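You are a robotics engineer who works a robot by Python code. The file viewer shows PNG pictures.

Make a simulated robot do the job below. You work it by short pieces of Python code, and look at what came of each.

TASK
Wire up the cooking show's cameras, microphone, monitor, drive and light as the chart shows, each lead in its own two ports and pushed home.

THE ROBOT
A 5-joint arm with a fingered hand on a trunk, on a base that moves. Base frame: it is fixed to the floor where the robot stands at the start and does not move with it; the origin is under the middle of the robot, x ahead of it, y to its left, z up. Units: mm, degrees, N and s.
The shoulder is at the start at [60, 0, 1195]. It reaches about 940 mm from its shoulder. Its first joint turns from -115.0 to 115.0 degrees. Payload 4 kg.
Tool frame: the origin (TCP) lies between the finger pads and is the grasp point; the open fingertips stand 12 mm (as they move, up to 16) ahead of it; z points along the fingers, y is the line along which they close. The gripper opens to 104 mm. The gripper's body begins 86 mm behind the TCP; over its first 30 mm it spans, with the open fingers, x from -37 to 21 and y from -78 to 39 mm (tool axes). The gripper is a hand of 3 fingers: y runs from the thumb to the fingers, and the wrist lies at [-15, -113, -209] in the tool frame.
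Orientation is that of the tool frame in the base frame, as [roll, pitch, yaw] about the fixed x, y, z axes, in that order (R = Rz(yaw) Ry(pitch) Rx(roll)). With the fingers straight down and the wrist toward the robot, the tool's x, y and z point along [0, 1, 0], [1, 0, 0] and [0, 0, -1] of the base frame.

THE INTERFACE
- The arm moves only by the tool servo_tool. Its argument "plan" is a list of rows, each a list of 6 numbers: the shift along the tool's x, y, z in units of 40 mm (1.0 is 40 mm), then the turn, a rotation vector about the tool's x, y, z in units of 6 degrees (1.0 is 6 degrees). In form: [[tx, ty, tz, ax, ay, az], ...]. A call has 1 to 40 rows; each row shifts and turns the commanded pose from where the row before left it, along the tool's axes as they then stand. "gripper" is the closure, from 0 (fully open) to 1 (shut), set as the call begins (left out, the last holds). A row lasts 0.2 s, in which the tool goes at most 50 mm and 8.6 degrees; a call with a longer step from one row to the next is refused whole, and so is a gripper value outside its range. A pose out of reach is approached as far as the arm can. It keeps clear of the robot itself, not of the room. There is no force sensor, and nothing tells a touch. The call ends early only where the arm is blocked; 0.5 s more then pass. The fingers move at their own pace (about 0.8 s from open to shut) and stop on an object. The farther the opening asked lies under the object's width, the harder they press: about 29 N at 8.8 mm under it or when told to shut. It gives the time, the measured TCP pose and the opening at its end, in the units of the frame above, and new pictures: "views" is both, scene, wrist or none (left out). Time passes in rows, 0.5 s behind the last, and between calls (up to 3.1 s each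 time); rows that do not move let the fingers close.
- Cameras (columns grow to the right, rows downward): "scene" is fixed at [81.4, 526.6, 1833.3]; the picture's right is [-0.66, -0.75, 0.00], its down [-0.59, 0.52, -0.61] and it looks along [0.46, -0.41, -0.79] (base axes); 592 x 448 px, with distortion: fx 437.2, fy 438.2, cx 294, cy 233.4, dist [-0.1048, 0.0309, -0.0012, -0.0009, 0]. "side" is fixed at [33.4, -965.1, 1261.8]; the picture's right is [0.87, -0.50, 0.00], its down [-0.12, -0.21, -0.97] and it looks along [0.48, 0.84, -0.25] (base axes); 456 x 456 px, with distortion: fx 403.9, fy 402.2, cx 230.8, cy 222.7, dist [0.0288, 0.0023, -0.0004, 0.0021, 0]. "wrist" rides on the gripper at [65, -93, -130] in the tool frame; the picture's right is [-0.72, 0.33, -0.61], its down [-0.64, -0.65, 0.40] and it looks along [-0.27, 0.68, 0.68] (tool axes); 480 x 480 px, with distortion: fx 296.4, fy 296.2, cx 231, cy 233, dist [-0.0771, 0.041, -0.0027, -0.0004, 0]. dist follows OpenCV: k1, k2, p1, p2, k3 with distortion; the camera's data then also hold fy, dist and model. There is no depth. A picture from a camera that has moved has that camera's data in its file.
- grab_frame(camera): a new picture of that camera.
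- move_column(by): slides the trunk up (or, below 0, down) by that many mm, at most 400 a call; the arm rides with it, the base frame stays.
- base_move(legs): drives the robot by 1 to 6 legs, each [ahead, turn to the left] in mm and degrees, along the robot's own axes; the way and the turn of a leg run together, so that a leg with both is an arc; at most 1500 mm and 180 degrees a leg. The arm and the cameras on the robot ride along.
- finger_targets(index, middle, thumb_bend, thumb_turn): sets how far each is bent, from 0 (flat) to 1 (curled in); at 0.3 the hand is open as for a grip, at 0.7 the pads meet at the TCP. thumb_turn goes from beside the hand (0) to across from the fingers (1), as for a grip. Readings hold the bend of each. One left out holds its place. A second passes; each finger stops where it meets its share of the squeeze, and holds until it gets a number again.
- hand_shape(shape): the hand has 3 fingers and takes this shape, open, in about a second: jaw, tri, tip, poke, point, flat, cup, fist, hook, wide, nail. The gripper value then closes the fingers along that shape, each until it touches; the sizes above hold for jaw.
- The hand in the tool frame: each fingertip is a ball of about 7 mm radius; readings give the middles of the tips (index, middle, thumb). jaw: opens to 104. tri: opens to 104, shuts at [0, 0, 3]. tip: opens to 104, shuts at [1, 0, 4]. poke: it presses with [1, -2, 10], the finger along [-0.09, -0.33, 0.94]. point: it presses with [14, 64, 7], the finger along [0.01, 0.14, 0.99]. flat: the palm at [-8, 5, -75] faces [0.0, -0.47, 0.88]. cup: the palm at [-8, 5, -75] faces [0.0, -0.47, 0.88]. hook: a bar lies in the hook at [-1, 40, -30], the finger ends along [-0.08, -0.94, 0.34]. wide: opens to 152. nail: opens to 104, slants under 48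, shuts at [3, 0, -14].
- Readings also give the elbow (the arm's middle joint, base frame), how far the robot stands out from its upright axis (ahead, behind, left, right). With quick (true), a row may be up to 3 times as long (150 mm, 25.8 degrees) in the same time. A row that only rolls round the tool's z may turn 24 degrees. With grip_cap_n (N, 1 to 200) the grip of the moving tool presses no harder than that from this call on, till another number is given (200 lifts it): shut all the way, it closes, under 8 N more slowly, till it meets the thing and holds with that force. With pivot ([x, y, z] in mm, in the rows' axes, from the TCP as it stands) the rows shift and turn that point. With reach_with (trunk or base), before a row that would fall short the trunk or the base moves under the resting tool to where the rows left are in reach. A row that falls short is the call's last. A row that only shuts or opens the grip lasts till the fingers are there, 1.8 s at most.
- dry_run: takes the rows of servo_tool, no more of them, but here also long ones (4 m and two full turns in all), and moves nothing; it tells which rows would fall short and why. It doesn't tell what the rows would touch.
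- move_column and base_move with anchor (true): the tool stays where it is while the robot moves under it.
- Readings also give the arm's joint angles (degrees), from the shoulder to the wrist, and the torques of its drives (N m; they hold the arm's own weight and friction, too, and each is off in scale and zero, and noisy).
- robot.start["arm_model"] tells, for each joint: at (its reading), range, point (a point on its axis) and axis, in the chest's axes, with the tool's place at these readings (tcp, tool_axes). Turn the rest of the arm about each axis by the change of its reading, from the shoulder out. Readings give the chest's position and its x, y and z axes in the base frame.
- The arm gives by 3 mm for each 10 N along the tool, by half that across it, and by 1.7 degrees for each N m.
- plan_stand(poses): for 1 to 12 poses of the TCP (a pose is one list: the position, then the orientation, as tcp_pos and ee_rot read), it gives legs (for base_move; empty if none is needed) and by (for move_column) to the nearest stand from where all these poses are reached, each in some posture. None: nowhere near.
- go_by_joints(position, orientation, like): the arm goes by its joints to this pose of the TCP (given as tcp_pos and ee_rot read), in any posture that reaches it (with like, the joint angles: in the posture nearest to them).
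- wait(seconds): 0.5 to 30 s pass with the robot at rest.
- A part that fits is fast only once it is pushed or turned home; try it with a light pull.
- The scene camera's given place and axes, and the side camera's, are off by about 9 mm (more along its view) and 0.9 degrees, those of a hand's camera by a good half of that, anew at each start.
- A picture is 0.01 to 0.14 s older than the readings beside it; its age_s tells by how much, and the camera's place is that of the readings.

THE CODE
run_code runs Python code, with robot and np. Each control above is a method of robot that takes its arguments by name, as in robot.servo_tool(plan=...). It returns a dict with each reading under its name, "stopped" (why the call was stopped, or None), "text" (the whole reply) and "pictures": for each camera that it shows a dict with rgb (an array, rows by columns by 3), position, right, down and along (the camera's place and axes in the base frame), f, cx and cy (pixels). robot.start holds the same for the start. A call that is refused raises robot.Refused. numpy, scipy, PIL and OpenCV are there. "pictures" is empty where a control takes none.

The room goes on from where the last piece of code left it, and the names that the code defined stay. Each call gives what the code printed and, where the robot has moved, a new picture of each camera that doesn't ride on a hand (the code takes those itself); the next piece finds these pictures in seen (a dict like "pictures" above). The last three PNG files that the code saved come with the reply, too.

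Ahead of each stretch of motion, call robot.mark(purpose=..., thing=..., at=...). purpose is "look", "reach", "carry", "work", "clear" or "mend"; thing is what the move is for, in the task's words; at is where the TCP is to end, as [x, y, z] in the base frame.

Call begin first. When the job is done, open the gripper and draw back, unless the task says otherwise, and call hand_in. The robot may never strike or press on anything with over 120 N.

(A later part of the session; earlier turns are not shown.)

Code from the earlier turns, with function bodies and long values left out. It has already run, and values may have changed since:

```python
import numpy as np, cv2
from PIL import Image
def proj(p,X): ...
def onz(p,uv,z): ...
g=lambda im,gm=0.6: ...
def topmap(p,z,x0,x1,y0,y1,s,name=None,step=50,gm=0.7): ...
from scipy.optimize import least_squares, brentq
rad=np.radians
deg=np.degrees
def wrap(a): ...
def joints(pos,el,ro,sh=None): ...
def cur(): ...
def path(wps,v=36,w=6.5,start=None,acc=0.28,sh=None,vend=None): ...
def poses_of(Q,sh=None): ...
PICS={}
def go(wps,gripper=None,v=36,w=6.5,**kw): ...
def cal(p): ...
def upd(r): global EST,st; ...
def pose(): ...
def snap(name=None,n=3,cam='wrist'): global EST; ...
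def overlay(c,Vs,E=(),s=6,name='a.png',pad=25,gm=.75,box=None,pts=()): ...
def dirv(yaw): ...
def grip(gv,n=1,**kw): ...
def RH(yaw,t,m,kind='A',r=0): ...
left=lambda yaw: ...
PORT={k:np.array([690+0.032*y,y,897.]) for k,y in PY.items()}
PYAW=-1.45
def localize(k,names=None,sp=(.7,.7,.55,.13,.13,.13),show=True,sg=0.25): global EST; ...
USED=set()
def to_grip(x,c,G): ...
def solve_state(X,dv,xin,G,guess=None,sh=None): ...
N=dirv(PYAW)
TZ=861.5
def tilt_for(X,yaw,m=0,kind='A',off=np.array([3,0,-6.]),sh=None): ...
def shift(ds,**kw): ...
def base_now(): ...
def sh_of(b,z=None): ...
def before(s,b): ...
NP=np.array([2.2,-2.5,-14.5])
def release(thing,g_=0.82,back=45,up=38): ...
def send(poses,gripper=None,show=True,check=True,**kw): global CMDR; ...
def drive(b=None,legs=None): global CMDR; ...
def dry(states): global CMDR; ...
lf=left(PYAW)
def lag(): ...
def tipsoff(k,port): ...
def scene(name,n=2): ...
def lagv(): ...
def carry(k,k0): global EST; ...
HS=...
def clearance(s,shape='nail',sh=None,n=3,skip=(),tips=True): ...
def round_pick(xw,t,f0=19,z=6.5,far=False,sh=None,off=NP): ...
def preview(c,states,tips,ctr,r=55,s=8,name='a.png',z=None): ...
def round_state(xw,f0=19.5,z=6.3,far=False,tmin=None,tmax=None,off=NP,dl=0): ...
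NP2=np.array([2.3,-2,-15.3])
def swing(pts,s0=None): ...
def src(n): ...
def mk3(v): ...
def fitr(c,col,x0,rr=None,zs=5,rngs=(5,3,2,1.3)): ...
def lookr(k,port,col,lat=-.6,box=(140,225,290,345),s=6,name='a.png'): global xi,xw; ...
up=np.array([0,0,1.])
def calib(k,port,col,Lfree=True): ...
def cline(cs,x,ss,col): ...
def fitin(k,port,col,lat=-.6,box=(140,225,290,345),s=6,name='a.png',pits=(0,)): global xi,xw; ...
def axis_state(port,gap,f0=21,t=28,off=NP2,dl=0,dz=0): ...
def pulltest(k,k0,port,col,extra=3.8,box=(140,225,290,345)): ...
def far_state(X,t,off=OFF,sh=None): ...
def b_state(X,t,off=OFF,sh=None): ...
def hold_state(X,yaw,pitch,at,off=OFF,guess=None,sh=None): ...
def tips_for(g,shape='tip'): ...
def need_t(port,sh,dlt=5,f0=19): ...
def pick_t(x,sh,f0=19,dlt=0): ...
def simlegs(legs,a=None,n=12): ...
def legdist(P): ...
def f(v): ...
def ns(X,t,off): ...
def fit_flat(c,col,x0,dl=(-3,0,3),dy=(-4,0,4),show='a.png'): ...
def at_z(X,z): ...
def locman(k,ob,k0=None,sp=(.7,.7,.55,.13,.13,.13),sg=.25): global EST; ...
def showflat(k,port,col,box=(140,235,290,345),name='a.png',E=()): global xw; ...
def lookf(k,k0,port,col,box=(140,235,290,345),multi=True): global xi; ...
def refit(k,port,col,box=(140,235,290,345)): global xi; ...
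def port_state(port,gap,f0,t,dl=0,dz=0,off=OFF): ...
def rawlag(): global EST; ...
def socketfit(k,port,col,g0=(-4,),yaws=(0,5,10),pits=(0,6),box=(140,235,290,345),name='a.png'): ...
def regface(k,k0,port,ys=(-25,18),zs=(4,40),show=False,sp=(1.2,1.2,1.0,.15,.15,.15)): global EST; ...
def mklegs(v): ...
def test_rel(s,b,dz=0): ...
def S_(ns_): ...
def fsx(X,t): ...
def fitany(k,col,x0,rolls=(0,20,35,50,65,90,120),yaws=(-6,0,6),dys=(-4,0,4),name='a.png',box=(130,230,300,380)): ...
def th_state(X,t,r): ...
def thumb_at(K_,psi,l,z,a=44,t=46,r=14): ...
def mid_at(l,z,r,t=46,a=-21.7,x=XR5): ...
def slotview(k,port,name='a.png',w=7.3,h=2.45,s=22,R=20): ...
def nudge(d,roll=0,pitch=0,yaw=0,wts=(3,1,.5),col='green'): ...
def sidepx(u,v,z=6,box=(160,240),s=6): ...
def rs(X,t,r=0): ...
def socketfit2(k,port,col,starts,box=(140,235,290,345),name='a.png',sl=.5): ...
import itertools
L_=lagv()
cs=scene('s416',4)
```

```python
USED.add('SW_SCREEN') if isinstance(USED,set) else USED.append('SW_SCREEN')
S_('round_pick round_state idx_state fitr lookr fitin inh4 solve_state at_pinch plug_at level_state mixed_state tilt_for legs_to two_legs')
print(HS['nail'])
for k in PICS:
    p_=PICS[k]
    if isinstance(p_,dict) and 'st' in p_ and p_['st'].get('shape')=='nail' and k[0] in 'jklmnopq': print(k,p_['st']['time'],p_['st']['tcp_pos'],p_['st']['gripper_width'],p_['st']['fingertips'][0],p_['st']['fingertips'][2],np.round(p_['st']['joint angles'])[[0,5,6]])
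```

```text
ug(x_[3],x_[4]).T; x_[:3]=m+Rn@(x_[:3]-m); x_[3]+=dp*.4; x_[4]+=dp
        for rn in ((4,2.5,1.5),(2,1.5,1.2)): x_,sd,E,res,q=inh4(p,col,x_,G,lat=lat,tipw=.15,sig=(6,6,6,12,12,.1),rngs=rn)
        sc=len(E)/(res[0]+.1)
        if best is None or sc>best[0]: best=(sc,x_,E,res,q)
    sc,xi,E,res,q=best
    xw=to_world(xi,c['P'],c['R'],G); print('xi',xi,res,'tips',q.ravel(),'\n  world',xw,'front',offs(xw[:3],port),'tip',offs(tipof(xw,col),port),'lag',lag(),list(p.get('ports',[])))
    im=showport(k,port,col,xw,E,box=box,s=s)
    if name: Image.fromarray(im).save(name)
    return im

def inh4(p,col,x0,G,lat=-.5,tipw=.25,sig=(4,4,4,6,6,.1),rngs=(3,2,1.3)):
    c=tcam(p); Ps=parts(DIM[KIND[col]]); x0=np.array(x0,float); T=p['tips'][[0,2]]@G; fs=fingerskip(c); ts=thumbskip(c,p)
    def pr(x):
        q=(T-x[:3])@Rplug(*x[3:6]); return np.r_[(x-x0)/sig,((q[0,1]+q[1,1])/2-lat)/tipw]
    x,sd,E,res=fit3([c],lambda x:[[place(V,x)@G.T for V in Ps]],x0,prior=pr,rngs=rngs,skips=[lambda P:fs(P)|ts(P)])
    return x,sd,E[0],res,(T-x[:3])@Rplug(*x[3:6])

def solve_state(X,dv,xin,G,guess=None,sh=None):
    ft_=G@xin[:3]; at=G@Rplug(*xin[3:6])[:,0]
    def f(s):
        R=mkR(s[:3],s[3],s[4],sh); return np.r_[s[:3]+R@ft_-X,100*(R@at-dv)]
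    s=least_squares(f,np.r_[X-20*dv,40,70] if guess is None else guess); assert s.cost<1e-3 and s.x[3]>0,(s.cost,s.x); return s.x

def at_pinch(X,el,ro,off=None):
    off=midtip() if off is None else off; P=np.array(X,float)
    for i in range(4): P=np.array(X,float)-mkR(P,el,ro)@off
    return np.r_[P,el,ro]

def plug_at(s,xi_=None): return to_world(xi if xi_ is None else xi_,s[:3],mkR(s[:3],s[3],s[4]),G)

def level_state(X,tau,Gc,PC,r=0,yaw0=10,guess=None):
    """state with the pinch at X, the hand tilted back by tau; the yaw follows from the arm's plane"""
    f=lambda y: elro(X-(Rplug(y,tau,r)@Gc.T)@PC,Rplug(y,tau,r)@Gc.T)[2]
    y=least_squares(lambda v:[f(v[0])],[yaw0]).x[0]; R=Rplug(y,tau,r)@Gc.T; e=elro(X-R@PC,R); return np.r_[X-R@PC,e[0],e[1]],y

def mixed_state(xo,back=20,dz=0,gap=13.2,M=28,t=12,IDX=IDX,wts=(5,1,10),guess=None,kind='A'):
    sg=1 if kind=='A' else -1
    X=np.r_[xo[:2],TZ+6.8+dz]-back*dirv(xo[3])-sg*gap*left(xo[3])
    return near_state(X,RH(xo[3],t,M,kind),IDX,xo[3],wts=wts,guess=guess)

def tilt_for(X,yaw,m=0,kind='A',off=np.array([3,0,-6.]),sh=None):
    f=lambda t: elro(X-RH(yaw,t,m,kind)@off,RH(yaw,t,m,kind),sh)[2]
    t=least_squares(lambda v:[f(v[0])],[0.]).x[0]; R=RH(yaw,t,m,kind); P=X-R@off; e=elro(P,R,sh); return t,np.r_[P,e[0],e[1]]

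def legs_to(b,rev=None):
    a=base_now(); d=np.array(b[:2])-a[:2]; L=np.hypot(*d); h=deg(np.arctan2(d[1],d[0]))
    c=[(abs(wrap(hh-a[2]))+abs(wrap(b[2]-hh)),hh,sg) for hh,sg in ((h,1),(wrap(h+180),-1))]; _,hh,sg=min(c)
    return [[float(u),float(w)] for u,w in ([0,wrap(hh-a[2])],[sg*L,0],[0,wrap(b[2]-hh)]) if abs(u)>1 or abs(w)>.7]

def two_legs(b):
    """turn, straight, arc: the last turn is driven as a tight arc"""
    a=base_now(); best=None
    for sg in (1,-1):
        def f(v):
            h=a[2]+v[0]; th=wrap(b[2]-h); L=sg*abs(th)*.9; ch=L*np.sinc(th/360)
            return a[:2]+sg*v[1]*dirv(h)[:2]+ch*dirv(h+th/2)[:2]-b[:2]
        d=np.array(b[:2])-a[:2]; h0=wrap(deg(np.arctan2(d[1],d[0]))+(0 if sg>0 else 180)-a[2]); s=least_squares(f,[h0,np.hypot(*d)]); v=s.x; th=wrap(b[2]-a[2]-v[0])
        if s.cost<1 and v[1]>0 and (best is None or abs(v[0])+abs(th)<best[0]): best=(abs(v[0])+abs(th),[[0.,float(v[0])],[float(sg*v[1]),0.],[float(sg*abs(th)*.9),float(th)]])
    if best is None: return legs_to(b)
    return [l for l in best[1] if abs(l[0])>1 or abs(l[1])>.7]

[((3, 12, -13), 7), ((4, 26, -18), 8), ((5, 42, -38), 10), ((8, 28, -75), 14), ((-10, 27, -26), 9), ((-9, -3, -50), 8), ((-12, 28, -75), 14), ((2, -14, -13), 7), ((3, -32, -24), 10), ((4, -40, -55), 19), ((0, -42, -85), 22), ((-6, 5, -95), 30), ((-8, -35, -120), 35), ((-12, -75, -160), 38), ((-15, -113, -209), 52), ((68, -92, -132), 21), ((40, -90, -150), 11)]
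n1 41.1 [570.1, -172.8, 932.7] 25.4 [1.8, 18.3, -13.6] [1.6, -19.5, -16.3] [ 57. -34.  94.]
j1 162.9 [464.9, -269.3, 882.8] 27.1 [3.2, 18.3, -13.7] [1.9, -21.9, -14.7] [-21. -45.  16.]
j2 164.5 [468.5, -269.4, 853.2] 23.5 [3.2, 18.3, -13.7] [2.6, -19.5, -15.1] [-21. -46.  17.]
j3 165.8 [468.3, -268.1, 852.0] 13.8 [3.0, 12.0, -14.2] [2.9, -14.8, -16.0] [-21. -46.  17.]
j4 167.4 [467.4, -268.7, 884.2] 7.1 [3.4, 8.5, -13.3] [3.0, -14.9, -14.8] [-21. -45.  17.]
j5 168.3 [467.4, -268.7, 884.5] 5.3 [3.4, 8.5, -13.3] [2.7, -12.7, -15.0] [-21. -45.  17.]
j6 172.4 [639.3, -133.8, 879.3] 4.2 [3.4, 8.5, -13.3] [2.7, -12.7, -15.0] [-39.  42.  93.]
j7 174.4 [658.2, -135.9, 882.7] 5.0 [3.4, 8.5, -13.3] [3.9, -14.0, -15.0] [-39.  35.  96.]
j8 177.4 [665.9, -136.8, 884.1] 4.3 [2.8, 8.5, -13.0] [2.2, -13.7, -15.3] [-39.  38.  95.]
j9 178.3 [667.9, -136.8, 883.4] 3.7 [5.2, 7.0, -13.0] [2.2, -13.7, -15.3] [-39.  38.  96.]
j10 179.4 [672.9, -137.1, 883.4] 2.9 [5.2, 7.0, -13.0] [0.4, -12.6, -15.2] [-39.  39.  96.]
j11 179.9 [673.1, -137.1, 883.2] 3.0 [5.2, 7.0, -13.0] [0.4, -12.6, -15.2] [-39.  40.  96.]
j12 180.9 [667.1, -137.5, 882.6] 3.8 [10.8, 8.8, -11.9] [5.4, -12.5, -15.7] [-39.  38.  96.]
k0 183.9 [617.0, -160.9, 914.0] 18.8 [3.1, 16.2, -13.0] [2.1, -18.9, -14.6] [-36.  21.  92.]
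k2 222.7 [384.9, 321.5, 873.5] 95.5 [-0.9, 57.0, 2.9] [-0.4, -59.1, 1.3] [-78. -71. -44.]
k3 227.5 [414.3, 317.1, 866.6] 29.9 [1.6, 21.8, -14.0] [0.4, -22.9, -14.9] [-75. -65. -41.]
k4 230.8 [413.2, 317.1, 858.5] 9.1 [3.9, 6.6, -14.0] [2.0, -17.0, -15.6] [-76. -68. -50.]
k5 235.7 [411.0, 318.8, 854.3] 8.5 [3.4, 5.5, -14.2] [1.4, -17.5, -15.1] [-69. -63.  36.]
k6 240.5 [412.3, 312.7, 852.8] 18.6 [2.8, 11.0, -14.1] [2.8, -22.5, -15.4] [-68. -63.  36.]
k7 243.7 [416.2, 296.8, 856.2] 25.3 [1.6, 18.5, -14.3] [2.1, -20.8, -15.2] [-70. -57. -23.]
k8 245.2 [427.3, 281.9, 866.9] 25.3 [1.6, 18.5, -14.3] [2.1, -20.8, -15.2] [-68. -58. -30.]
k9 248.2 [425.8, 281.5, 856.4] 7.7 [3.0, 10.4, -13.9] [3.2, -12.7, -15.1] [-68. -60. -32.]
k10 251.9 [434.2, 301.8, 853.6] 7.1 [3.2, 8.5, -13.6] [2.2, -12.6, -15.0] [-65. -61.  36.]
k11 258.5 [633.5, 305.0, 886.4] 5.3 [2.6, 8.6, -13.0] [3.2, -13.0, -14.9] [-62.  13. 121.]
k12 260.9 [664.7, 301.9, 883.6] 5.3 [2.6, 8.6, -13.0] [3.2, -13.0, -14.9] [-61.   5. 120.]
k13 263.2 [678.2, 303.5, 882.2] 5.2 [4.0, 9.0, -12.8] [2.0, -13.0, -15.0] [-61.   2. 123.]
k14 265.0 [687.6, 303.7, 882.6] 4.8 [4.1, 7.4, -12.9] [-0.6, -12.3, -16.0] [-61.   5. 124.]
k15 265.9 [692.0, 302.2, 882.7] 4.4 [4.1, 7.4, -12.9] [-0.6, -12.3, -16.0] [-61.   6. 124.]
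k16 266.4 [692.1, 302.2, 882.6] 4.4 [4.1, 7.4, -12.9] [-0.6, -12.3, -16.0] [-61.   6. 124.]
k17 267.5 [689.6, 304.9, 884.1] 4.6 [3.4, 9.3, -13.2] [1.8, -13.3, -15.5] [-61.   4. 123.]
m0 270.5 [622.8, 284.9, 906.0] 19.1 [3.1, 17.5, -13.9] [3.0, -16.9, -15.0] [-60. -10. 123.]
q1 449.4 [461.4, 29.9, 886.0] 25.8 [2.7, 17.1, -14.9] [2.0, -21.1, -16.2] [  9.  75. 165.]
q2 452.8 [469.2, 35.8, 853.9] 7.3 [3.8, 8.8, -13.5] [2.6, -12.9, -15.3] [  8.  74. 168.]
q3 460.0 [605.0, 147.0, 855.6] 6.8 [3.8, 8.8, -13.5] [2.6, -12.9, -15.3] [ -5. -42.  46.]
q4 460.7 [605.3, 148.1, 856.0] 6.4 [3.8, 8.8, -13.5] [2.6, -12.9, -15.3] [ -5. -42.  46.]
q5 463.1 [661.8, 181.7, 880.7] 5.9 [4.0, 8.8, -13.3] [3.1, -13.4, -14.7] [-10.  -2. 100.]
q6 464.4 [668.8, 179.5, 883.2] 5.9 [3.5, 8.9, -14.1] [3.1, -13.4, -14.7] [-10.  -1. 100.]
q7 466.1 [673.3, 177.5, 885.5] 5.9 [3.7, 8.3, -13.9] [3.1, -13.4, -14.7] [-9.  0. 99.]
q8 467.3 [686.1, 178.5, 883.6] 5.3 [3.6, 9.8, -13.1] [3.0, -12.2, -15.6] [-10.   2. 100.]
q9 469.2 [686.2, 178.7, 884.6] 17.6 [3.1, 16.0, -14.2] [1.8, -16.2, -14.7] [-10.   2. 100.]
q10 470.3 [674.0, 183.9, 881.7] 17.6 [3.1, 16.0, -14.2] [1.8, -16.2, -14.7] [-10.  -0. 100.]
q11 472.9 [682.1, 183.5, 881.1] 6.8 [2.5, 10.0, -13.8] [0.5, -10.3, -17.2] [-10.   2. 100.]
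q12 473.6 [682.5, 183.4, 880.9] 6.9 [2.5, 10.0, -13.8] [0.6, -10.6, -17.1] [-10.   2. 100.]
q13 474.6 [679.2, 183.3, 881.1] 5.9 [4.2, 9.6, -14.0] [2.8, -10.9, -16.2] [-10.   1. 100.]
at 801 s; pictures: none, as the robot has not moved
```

```python
XY1=np.array([445,-195,TZ+5.85,96,0,0.]); XY2=np.array([364,-224,TZ+5.85,101,0,0.])
def ins_round(port,gap,t,sh,f0=19.5):
    Gt=RH(0,t,0).T; xin=np.r_[NP2@Gt+[f0,0,0],0,0,0]
    return solve_state(PORT[port]-N*gap,N,xin,Gt,guess=np.r_[PORT[port]-N*20,70,100],sh=sh)
for shy in (-150,-220,-280,-340):
    sh_=np.array([40,shy,1320,-50.])
    X=XY1[:3]-dirv(XY1[3])*19.5; t_=tilt_for(X,XY1[3],0,'A',off=NP,sh=sh_)[0]; s,y=round_pick(XY1,t_,sh=sh_)
    print(shy,'t',round(t_,1),joints(s[:3],s[3],s[4],sh_).round())
    for t2,gp in ((t_,6),(t_,0),(t_+10,0),(27,0)):
        s=ins_round('MON_P',gp,t2,sh_); print('    ',round(t2),gp,joints(s[:3],s[3],s[4],sh_).round(),clearance(s,'nail',sh=sh_,n=3,tips=False))
```

```text
-150 t -12.4 [-40.  67. 123. -49. -20. 395.]
     -12 6 [ nan  nan  nan  nan  nan 714.] [(-16, 'bracket', 'screen'), (-16, 'cam', 'screen'), (-16, 'wrist', 'screen')]
     -12 0 [ nan  nan  nan  nan  nan 719.] [(-22, 'bracket', 'screen'), (-22, 'wrist', 'screen'), (-18, 'palm', 'boxes')]
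     -2 0 [-30.  89.  35.  57.  70. 684.] [(-29, 'cam', 'screen'), (-4, 'idxMCP', 'boxes'), (-4, 'palm', 'boxes')]
     27 0 [-30.  74.  74.   9.  88. 598.] [(10, 'midPIP', 'table'), (12, 'thIP', 'boxes'), (16, 'idxPIP', 'table')]
-220 t -5.3 [-49.  67. 124. -48.  -9. 392.]
     -5 6 [-36.  85.  46.  54.  74. 669.] [(-29, 'cam', 'screen'), (-3, 'palm', 'boxes'), (-1, 'bracket', 'screen')]
     -5 0 [-36.  86.  42.  56.  74. 674.] [(-23, 'cam', 'screen'), (-8, 'palm', 'boxes'), (-7, 'bracket', 'screen')]
     5 0 [-36.  79.  59.  39.  80. 642.] [(-23, 'cam', 'screen'), (2, 'thMCP', 'boxes'), (4, 'idxMCP', 'boxes')]
     27 0 [-37.  72.  79.   6.  94. 581.] [(9, 'midPIP', 'table'), (12, 'thIP', 'boxes'), (13, 'idxPIP', 'table')]
-280 t 0.5 [-57.  67. 123. -47.   1. 396.]
     1 6 [-42.  78.  60.  42.  83. 638.] [(-25, 'cam', 'screen'), (5, 'idxMCP', 'boxes'), (5, 'palm', 'boxes')]
     1 0 [-42.  79.  58.  43.  83. 644.] [(-31, 'cam', 'screen'), (-1, 'idxMCP', 'boxes'), (-1, 'thMCP', 'boxes')]
     11 0 [-42.  75.  69.  28.  90. 614.] [(-10, 'cam', 'screen'), (6, 'thMCP', 'boxes'), (9, 'thIP', 'boxes')]
     27 0 [-42.  71.  82.   5. 100. 573.] [(8, 'midPIP', 'table'), (12, 'idxPIP', 'table'), (12, 'thIP', 'boxes')]
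-340 t 6.2 [-64.  67. 121. -46.  10. 405.]
     6 6 [-47.  75.  69.  32.  93. 616.] [(-13, 'cam', 'screen'), (9, 'thMCP', 'boxes'), (11, 'idxMCP', 'boxes')]
     6 0 [-47.  75.  67.  33.  93. 621.] [(-19, 'cam', 'screen'), (3, 'thMCP', 'boxes'), (5, 'idxMCP', 'boxes')]
     16 0 [-48.  72.  76.  19.  99. 594.] [(3, 'cam', 'screen'), (9, 'thMCP', 'boxes'), (10, 'midPIP', 'table')]
     27 0 [-48.  71.  83.   4. 106. 568.] [(7, 'midPIP', 'table'), (10, 'idxPIP', 'table'), (12, 'thIP', 'boxes')]
at 801 s; pictures: none, as the robot has not moved
```

```python
bT=np.array([10,-440,-58.])
def solve_legs(b,v0):
    f=lambda v: simlegs([[v[0],v[1]],[v[2],wrap(b[2]-base_now()[2])-v[1]]])[-1][:2]-b[:2]
    r=least_squares(lambda v:np.r_[f(v),(v[2]-v0[2])*.05],v0); v=r.x
    return [[float(v[0]),float(v[1])],[float(v[2]),float(wrap(b[2]-base_now()[2])-v[1])]]
legs=solve_legs(bT,[780,0,170]); P_=simlegs(legs); print(legs,P_[-1],legdist(P_),np.hypot(P_[:,0]-335,P_[:,1]+590).min(),P_[:,0].min())
sh_=sh_of(bT,1330); X=XY1[:3]-dirv(XY1[3])*19.5; t_=tilt_for(X,XY1[3],0,'A',off=NP,sh=sh_)[0]; s,y=round_pick(XY1,t_,sh=sh_); print(t_,joints(s[:3],s[3],s[4],sh_).round())
s2=ins_round('MON_P',0,t_,sh_); print(joints(s2[:3],s2[3],s2[4],sh_).round(),clearance(s2,'nail',sh=sh_,n=4,tips=False))
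hov=s+[0,0,125,0,0]; pre=before(hov,bT); pre[2]-=70; print(pre,joints(pre[:3],pre[3],pre[4]).round())
s0=cur(); zt=pose()[1][:,2]
W=[s0+np.r_[-zt*12-N*3+up*6,0,0],s0+np.r_[-zt*32-N*20+up*40,0,0],np.r_[520,170,TZ+110,45,50],pre]
Q=path(W,v=42); print(len(Q),np.array([joints(q[:3],q[3],q[4]) for q in Q])[:,5].min(),min(clearance(q,'tip',n=1,skip=('SW_SCREEN',))[0] for q in Q[3:])); print(dry(Q))
```

```text
[[785.1387482016045, 0.9077039017134605], [170.0, 35.37059357124548]] [  10. -440.  -58.] 349.9704009902314 357.9455265819059 -31.836701688839938
20.398376224371603 [-89.  72. 111. -44.  32. 455.]
[-70.  75.  75.  14. 117. 596.] [(7, 'midPIP', 'table'), (8, 'idxPIP', 'table'), (11, 'thIP', 'boxes'), (12, 'cam', 'screen')]
[510.73 430.53 908.64  48.47  31.71] [-89.  50. 125. -36.  32. 389.]
19 384.86863649655817 (37, 'idxtip', 'table')
every row is in reach
at 801 s; pictures: scene, side
```

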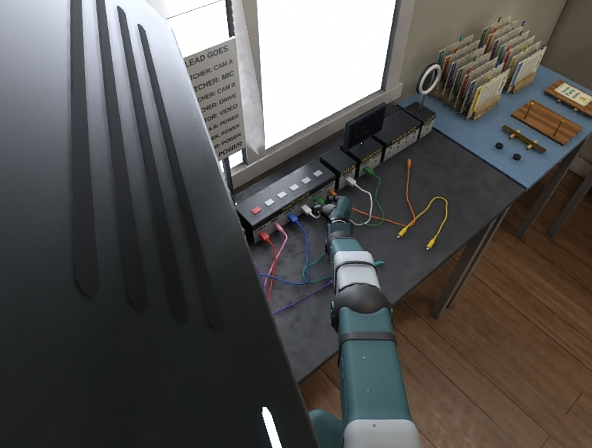

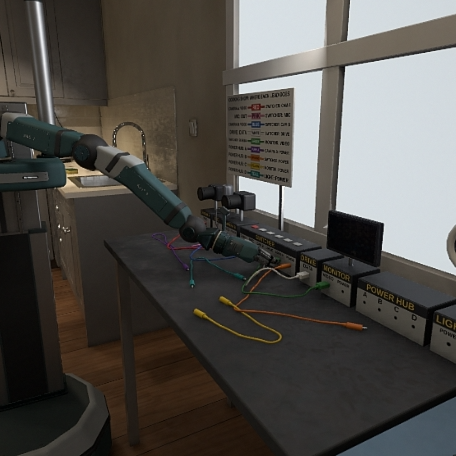

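```python
sh_=sh_of(bT); s,y=round_pick(XY1,t_,sh=sh_)
hov=s+[0,0,78,0,0]; pre=before(hov,bT)
w=release('green lead',g_=.765,back=20,up=32)
s0=cur(); zt=pose()[1][:,2]
W=[s0+np.r_[-zt*10-N*2+up*8,0,0],s0+np.r_[-zt*28-N*18+up*45,0,0],np.r_[525,170,TZ+100,42,52],pre]
Q=path(W,v=42); print(np.array([joints(q[:3],q[3],q[4]) for q in Q])[:,5].min())
send(poses_of(Q))
robot.mark(purpose='reach',thing='yellow lead',at=[float(v) for v in s[:3]])
upd(robot.hand_shape(shape='nail'))
drive(legs=legs)
p=snap('y1',3); c=cal(p)
Image.fromarray(g(p['rgb'])).resize((960,960),Image.LANCZOS).save('a.png')
```

```text
379.0890975702036
t=806.4 n=19 tcp=[512.  429.2 932. ] err=[ 1.27 -1.33  0.36] rot=[ 0.01  0.21 -0.12] w=23.5 tips=[-0.6, 20.2, 4.0],[0.2, -20.1, 2.4] q=[-88.8, 45.9, 0.0, 126.1, 0.0, -33.4, 31.7] tq=[-0.39, -17.14, 0.15, -2.61, -0.04, -0.65, 0.15]
base 813.5 [  16.   -460.1   -56.67] shoulder [  48.97 -510.23 1261.02  -56.67] tcp [451.4, -221.7, 932.1]
at 814 s; pictures: scene, side, a.png
```

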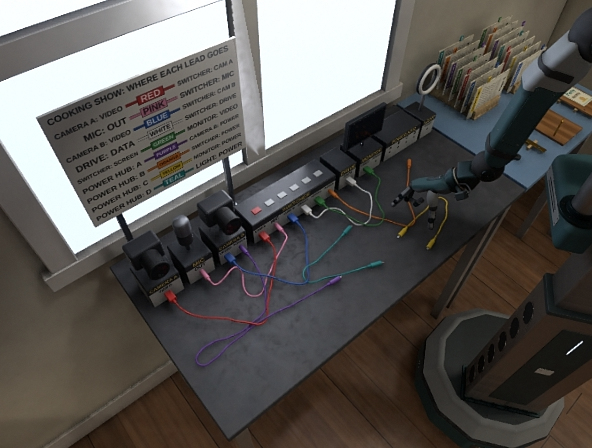

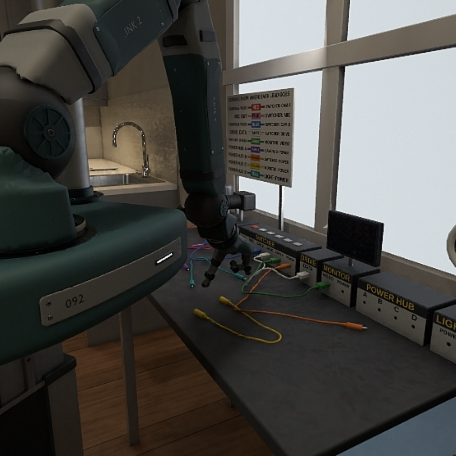

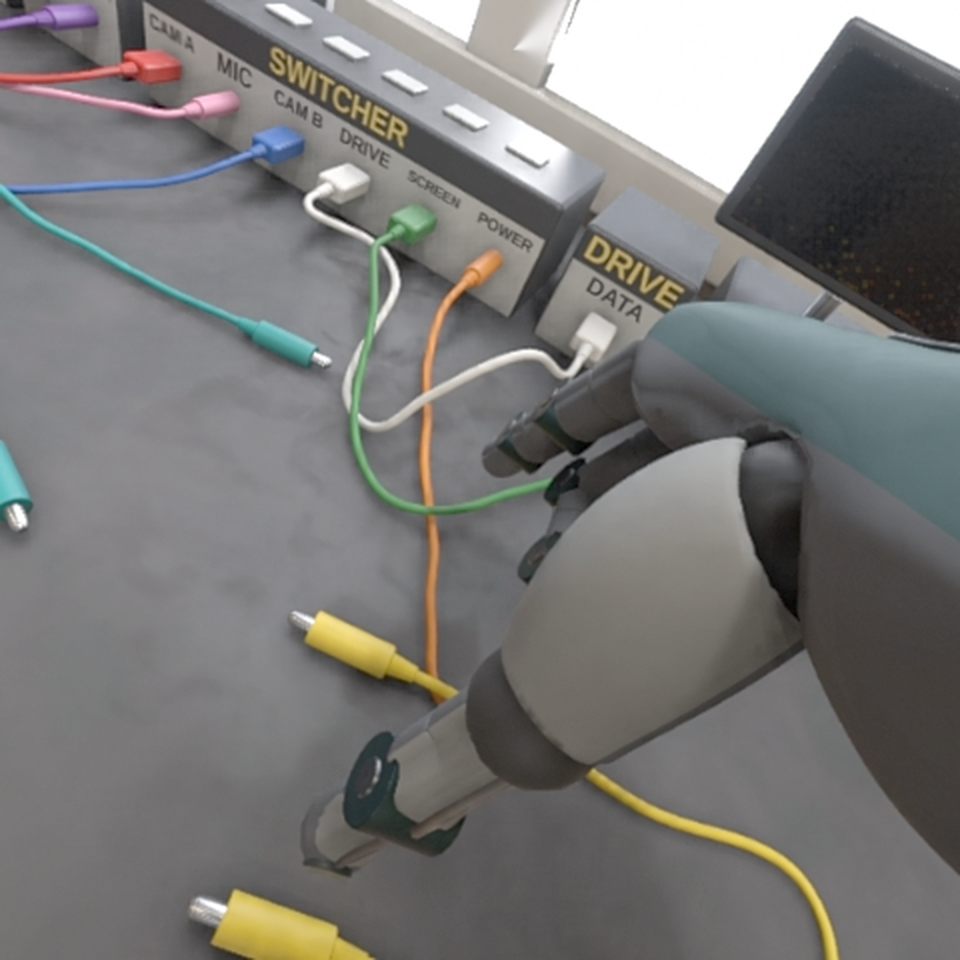

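```python
def guess_round(c,front,rear,s=2):
    a=onz(c,(np.array(front)+.5)/s-.5,TZ+5.85); b=onz(c,(np.array(rear)+.5)/s-.5,TZ+5.85); d=a-b
    return np.r_[a,deg(np.arctan2(d[1],d[0])),0,0]
x0=guess_round(c,(316,629),(388,662)); print(x0)
XY1,E,Vs=fitr(c,'yellow',x0,zs=.7); overlay(c,Vs,E,s=6,name='a.png')
sP,t_,y=round_state(XY1,tmax=32); print(sP,t_,y,joints(sP[:3],sP[3],sP[4]).round(),clearance(sP,'nail',tips=False))
preview(c,[sP],[[2,19.5,-13.7],[2,-20.5,-15]],XY1[:2]+[0,-20],r=55,s=7,name='b.png',z=TZ+4)
```

```text
[ 450.2  -190.88  867.35   99.55    0.      0.  ]
plug [ 450.27 -189.34    6.08   97.77   -2.22    0.  ] [0.12] tips [[-31.5, -54.7, 61.6], [-31.3, 63.1, 62.7]]
[ 454.96 -205.18  853.48   48.17   32.69] 21.115224384392118 97.77499790433592 [-90.  60. 117. -39.  33. 426.] [(4, 'midPIP', 'table'), (5, 'thIP', 'table'), (19, 'idxPIP', 'table')]
at 814 s; pictures: a.png, b.png
```

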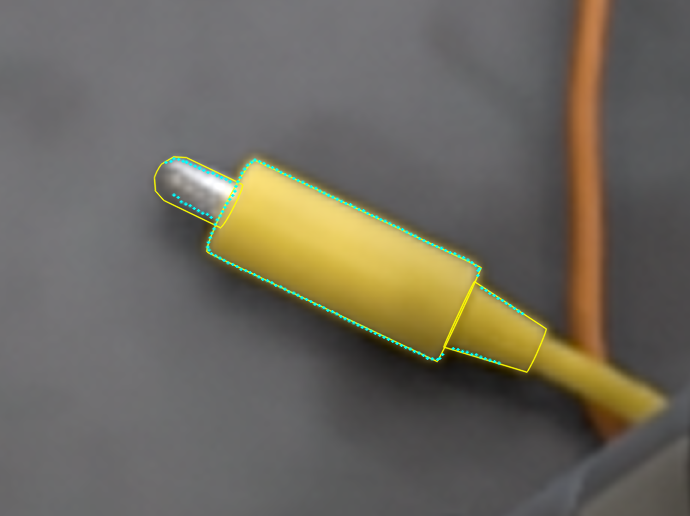

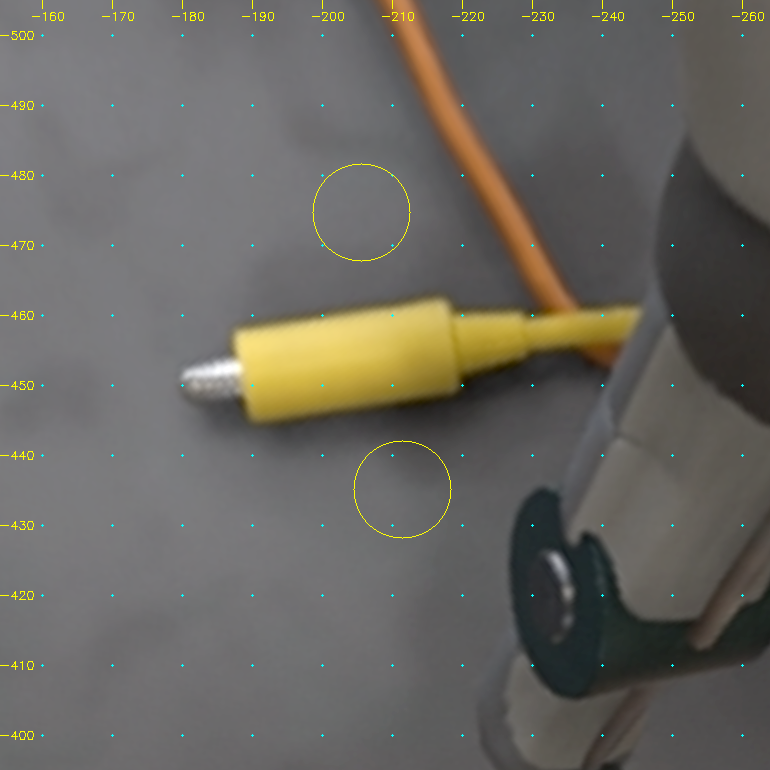

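```python
G=RH(0,t_,0).T
robot.mark(purpose='reach',thing='yellow lead',at=[float(v) for v in sP[:3]])
go([sP+[0,0,17,0,0]],gripper=.78,v=26,grip_cap_n=200)
p=snap('y2',3); c=cal(p)
XY1,E,Vs=fitr(c,'yellow',XY1,zs=.7); overlay(c,Vs,E,s=6,name='a.png');
```

```text
t=815.2 n=6 tcp=[ 454.4 -205.8  869.8] err=[-0.56 -0.62 -0.68] rot=[0.05 0.29 0.13] w=29.2 tips=[3.7, 18.4, -14.9],[2.1, -21.6, -16.7] q=[-90.1, 57.4, 0.0, 118.9, 0.0, -37.9, 32.9] tq=[-0.15, -17.71, 0.24, -2.33, 0.0, -0.79, 0.06]
plug [ 449.49 -189.22    6.2    99.25    0.45    0.  ] [0.11] tips [[-19.6, -20.6, 17.3], [-20.7, 19.4, 18.5]]
at 815 s; pictures: scene, side, a.png
```

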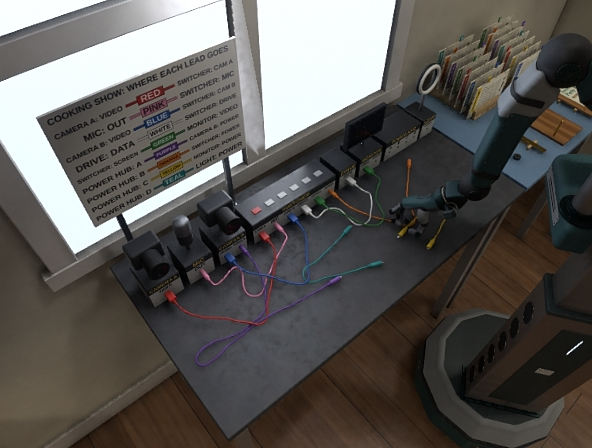

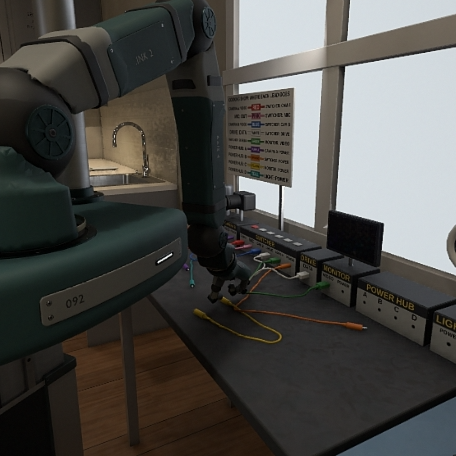

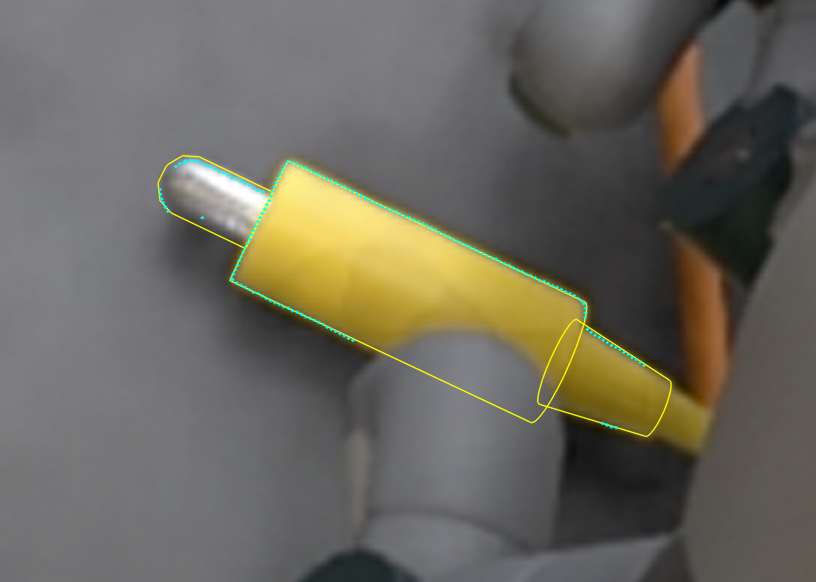

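```python
s0=cur(); go([s0+np.r_[(left(99)*.3+dirv(99)*.5)[:2],-18.0,0,0]],v=14)
grip(1.0,1,grip_cap_n=3)
p=snap('y3',3); c=cal(p)
xw,E,Vs=fitr(c,'yellow',XY1,zs=1); overlay(c,Vs,E,s=6,name='a.png'); xi=to_grip(xw,c,G); print(xi)
```

```text
t=816.7 n=5 tcp=[ 454.7 -205.1  853.2] err=[0.68 0.29 1.39] rot=[0.19 0.12 0.03] w=23.3 tips=[1.7, 19.0, -13.8],[2.4, -19.0, -15.9] q=[-90.2, 60.4, 0.0, 116.9, 0.0, -38.9, 32.9] tq=[-0.34, -17.24, 0.28, -1.13, 0.0, -0.23, 0.02]
t=817.4 tcp=[454.4, -205.1, 853.0] w=12.8 tips=[[3.9, 10.8, -13.6], [-8.8, -3.1, -47.4], [3.1, -13.9, -14.6]] bend=[0.74, 0.93, 0.5, 1.0] tq=[-0.28, -16.47, 0.24, -1.7, 0.0, -0.36, 0.02]
plug [ 450.06 -189.18    6.59   96.92    0.12    0.  ] [0.1] tips [[-17.2, -12.9, -0.9], [-18.7, 11.8, -0.1]]
[16.12  1.82 14.91 -0.95  0.06 -0.26]
at 817 s; pictures: scene, side, a.png
```

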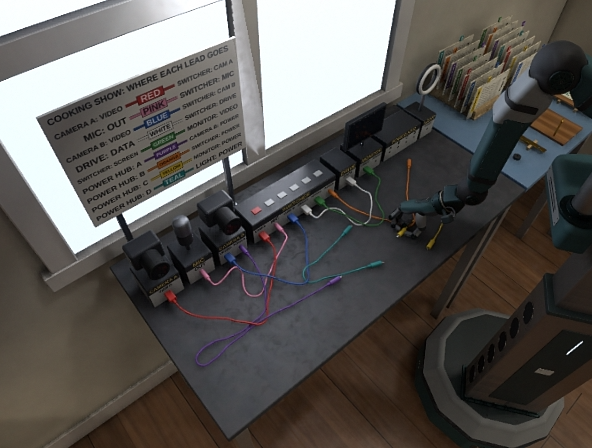

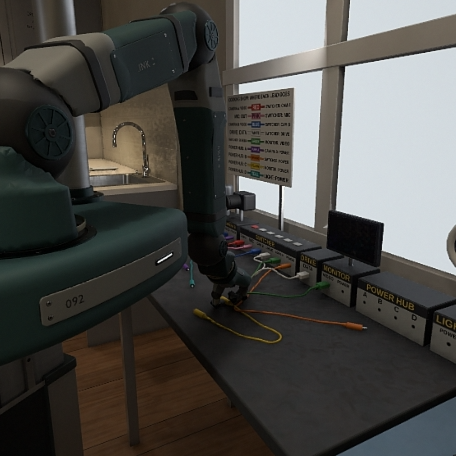

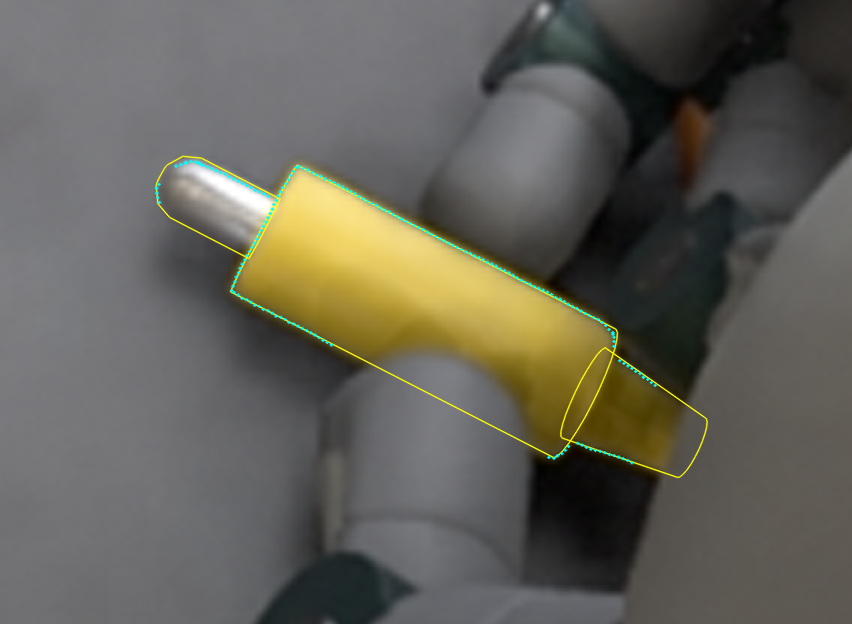

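```python
Xp=PORT['MON_P']-N*(18+20)
pts=[([454,-208,TZ+26],96),([485,-230,TZ+48],62),([545,-305,TZ+50],15),([612,-338,TZ+39],0),(Xp,PYAW)]
W=swing(pts); print(np.array(W)); print([clearance(q,'nail',n=1,tips=False) for q in W])
Q=path(W,v=22,w=6); print(len(Q),dry(Q))
robot.mark(purpose='carry',thing='yellow lead',at=[float(v) for v in W[-1][:3]])
send(poses_of(Q))
p=snap('y4',3); localize('y4')
im=fitin('y4','MON_P','yellow',pits=(0,8,16,-8),box=(120,215,290,355))
Image.fromarray(g(p['rgb'])).resize((960,960),Image.LANCZOS).save('b.png')
```

```text
[[ 454.93 -206.07  873.05   49.58   33.67]
 [ 481.25 -225.94  895.97   69.3    67.61]
 [ 544.65 -296.63  899.53   72.66  107.79]
 [ 613.82 -329.15  889.02   72.06  118.54]
 [ 647.56 -332.31  881.52   72.02  118.92]]
[[(22, 'midPIP', 'table')], [(31, 'midPIP', 'table')], [(27, 'midPIP', 'table')], [(15, 'idxPIP', 'table')], [(7, 'midPIP', 'table')]]
25 every row is in reach
t=823.0 n=25 tcp=[ 647.7 -332.8  880.1] err=[ 0.14 -0.49 -1.42] rot=[ 0.26 -0.1  -0.2 ] w=6.8 tips=[3.1, 10.3, -13.7],[1.7, -12.6, -14.6] q=[-71.2, 62.0, 0.0, 88.8, 0.0, 11.1, 119.2] tq=[-0.21, -22.1, 0.24, -4.71, -0.01, -0.47, 0.01]
loc y4 [-0.    0.89  0.26 -0.02 -0.01  0.05] ['MON_P', 'HUB_A', 'HUB_B'] max px 0.1
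xi [16.03  2.81 14.13  2.91  6.39 -0.27] [0.14] tips [-18.62 -12.19   1.79 -19.05  10.77   2.28] 
  world [ 663.8  -340.01  893.02   -3.21    7.33   43.95] front [-19.75   1.59   0.03] tip [-10.34   1.3    1.25] lag [-0.49 -0.22  0.89] ['MON_P', 'HUB_A', 'HUB_B']
at 823 s; pictures: scene, side, a.png, b.png
```

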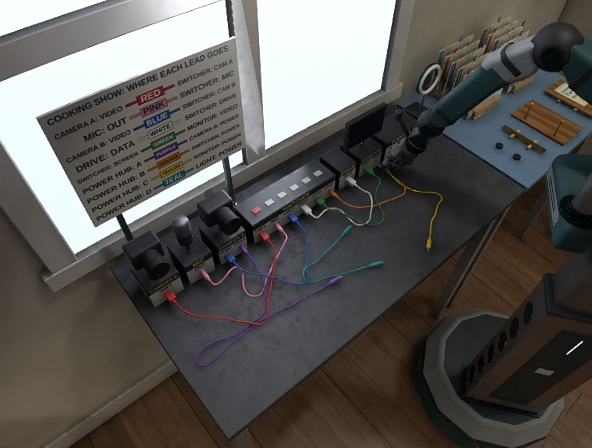

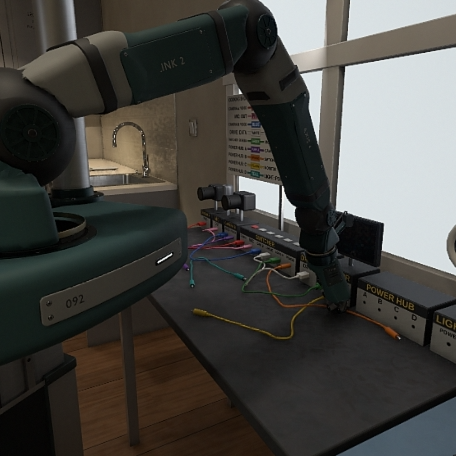

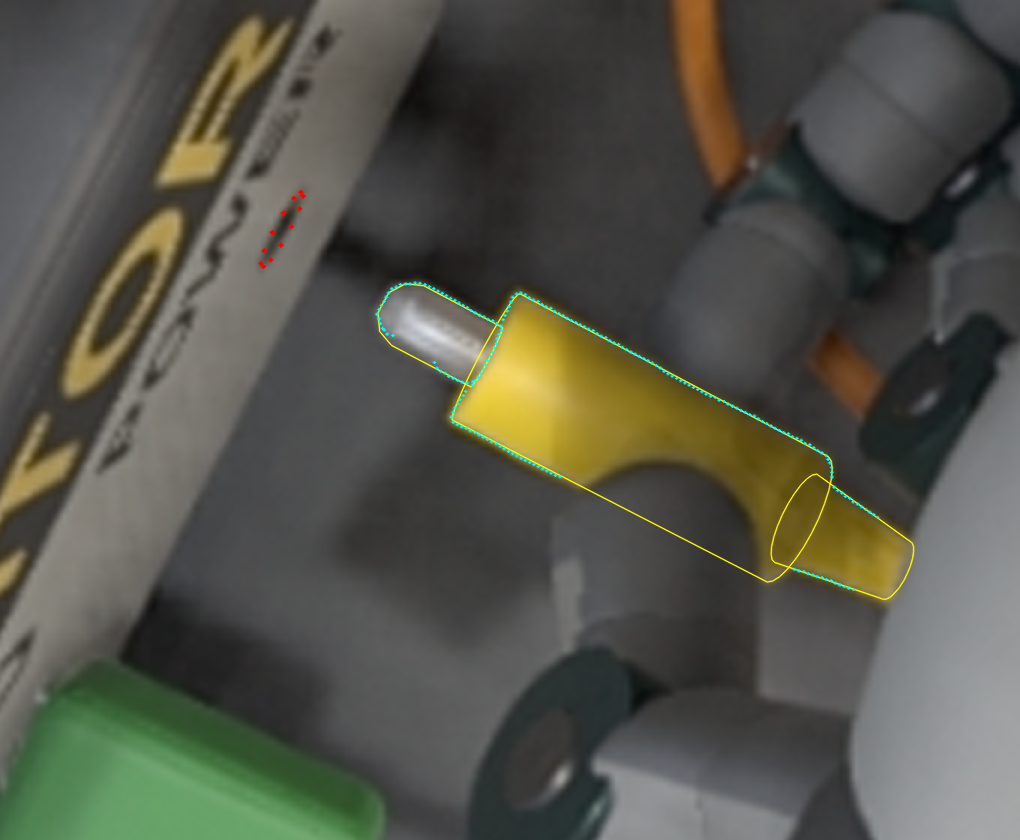

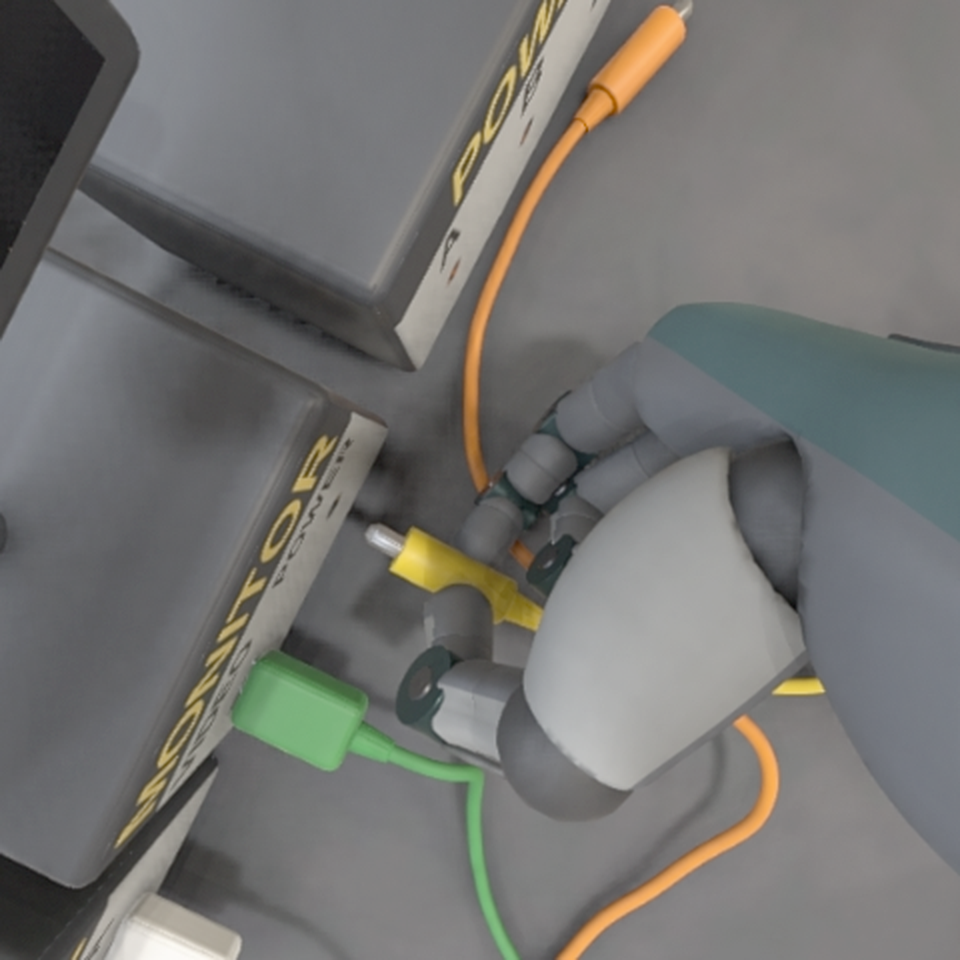

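```python
robot.mark(purpose='work',thing='yellow lead',at=[float(v) for v in cur()[:3]+N*20])
d=-lf*1.3-up*1.3
shift([d*.7+N*4,d+N*8,d+N*11,d+N*14+up*.5])
p=snap('y5',3)
if localize('y5') is None: carry('y5','y4')
im=fitin('y5','MON_P','yellow',pits=(0,-5),box=(140,225,290,335)); print(clearance(cur(),'nail',n=3,tips=False))
```

```text
t=824.0 n=4 tcp=[ 661.4 -334.2  880.3] err=[-0.6  -0.55  0.41] rot=[0.03 0.17 0.03] w=6.8 tips=[3.1, 10.3, -13.7],[1.7, -12.6, -14.6] q=[-70.7, 63.3, 0.0, 85.6, 0.0, 13.1, 119.3] tq=[0.54, -23.17, 0.05, -6.31, -0.01, -0.96, 0.09]
xi [15.07  2.81 14.05  3.    6.09 -0.27] [0.2] tips [-17.69 -12.2    1.68 -18.08  10.75   2.17] 
  world [ 676.13 -341.42  892.43   -3.33    7.09   43.84] front [-7.39  0.49 -0.55] tip [2.03 0.18 0.62] lag [ 0.28 -0.91  0.34] []
[(6, 'idxPIP', 'table'), (6, 'midPIP', 'table'), (18, 'thIP', 'boxes')]
at 824 s; pictures: scene, side, a.png
```

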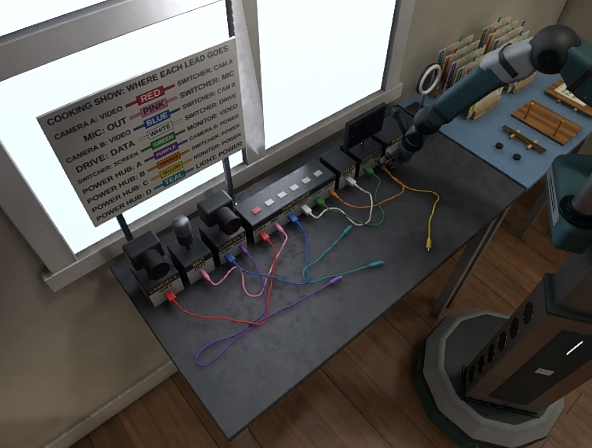

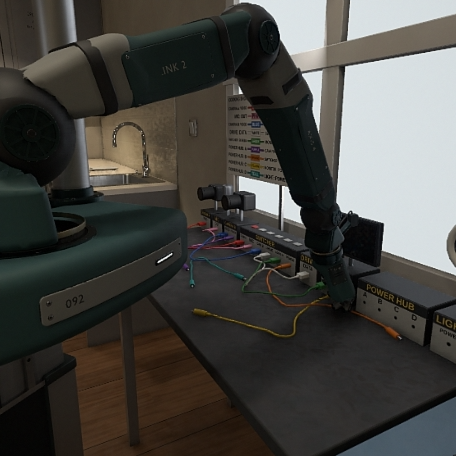

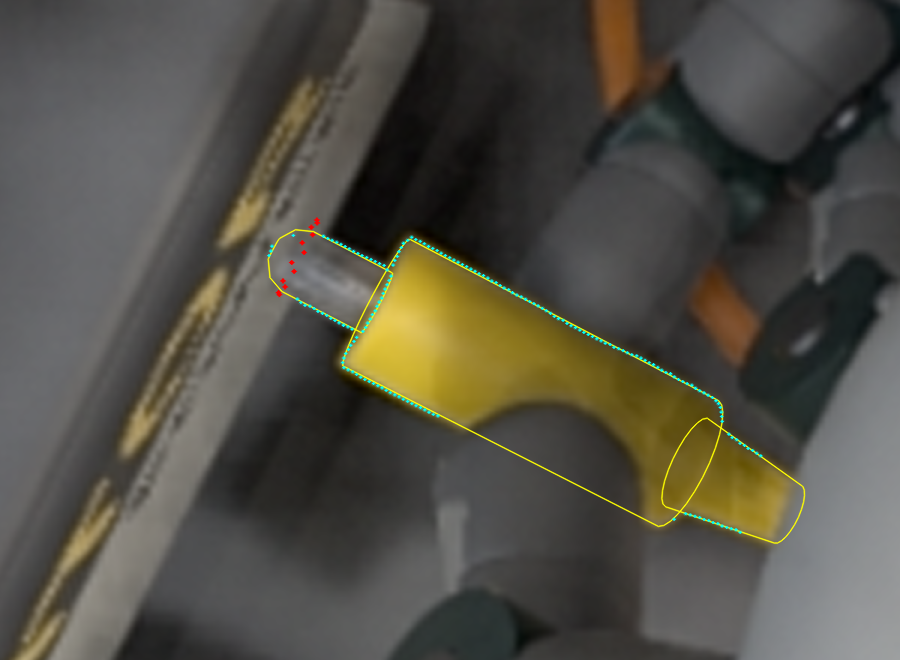

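```python
p=snap('y5b',8); carry('y5b','y5')
def holeview(k,port,name='a.png',r=3.4,s=20,R=22,hi_=85):
    c=cal(PICS[k]); u,v=np.ravel(proj(c,PORT[port])); x0,y0=int(u-R),int(v-R)
    im=PICS[k]['f32'][y0:y0+2*R,x0:x0+2*R+8].astype(float); lo,hi=np.percentile(im,[1,hi_])
    im=np.clip((im-lo)/(hi-lo),0,1)*255; im=cv2.resize(im.astype(np.uint8),None,fx=s,fy=s,interpolation=cv2.INTER_CUBIC).copy()
    for a in np.arange(0,360,45):
        uv=np.ravel(proj(c,PORT[port]+r*(lf*np.cos(rad(a))+up*np.sin(rad(a))))); cv2.circle(im,(int((uv[0]-x0+.5)*s),int((uv[1]-y0+.5)*s)),3,(255,0,0),-1)
    Image.fromarray(im).save(name)
holeview('y5b','MON_P'); holeview('y4','MON_P','b.png')
```

```text
at 824 s; pictures: a.png, b.png
```

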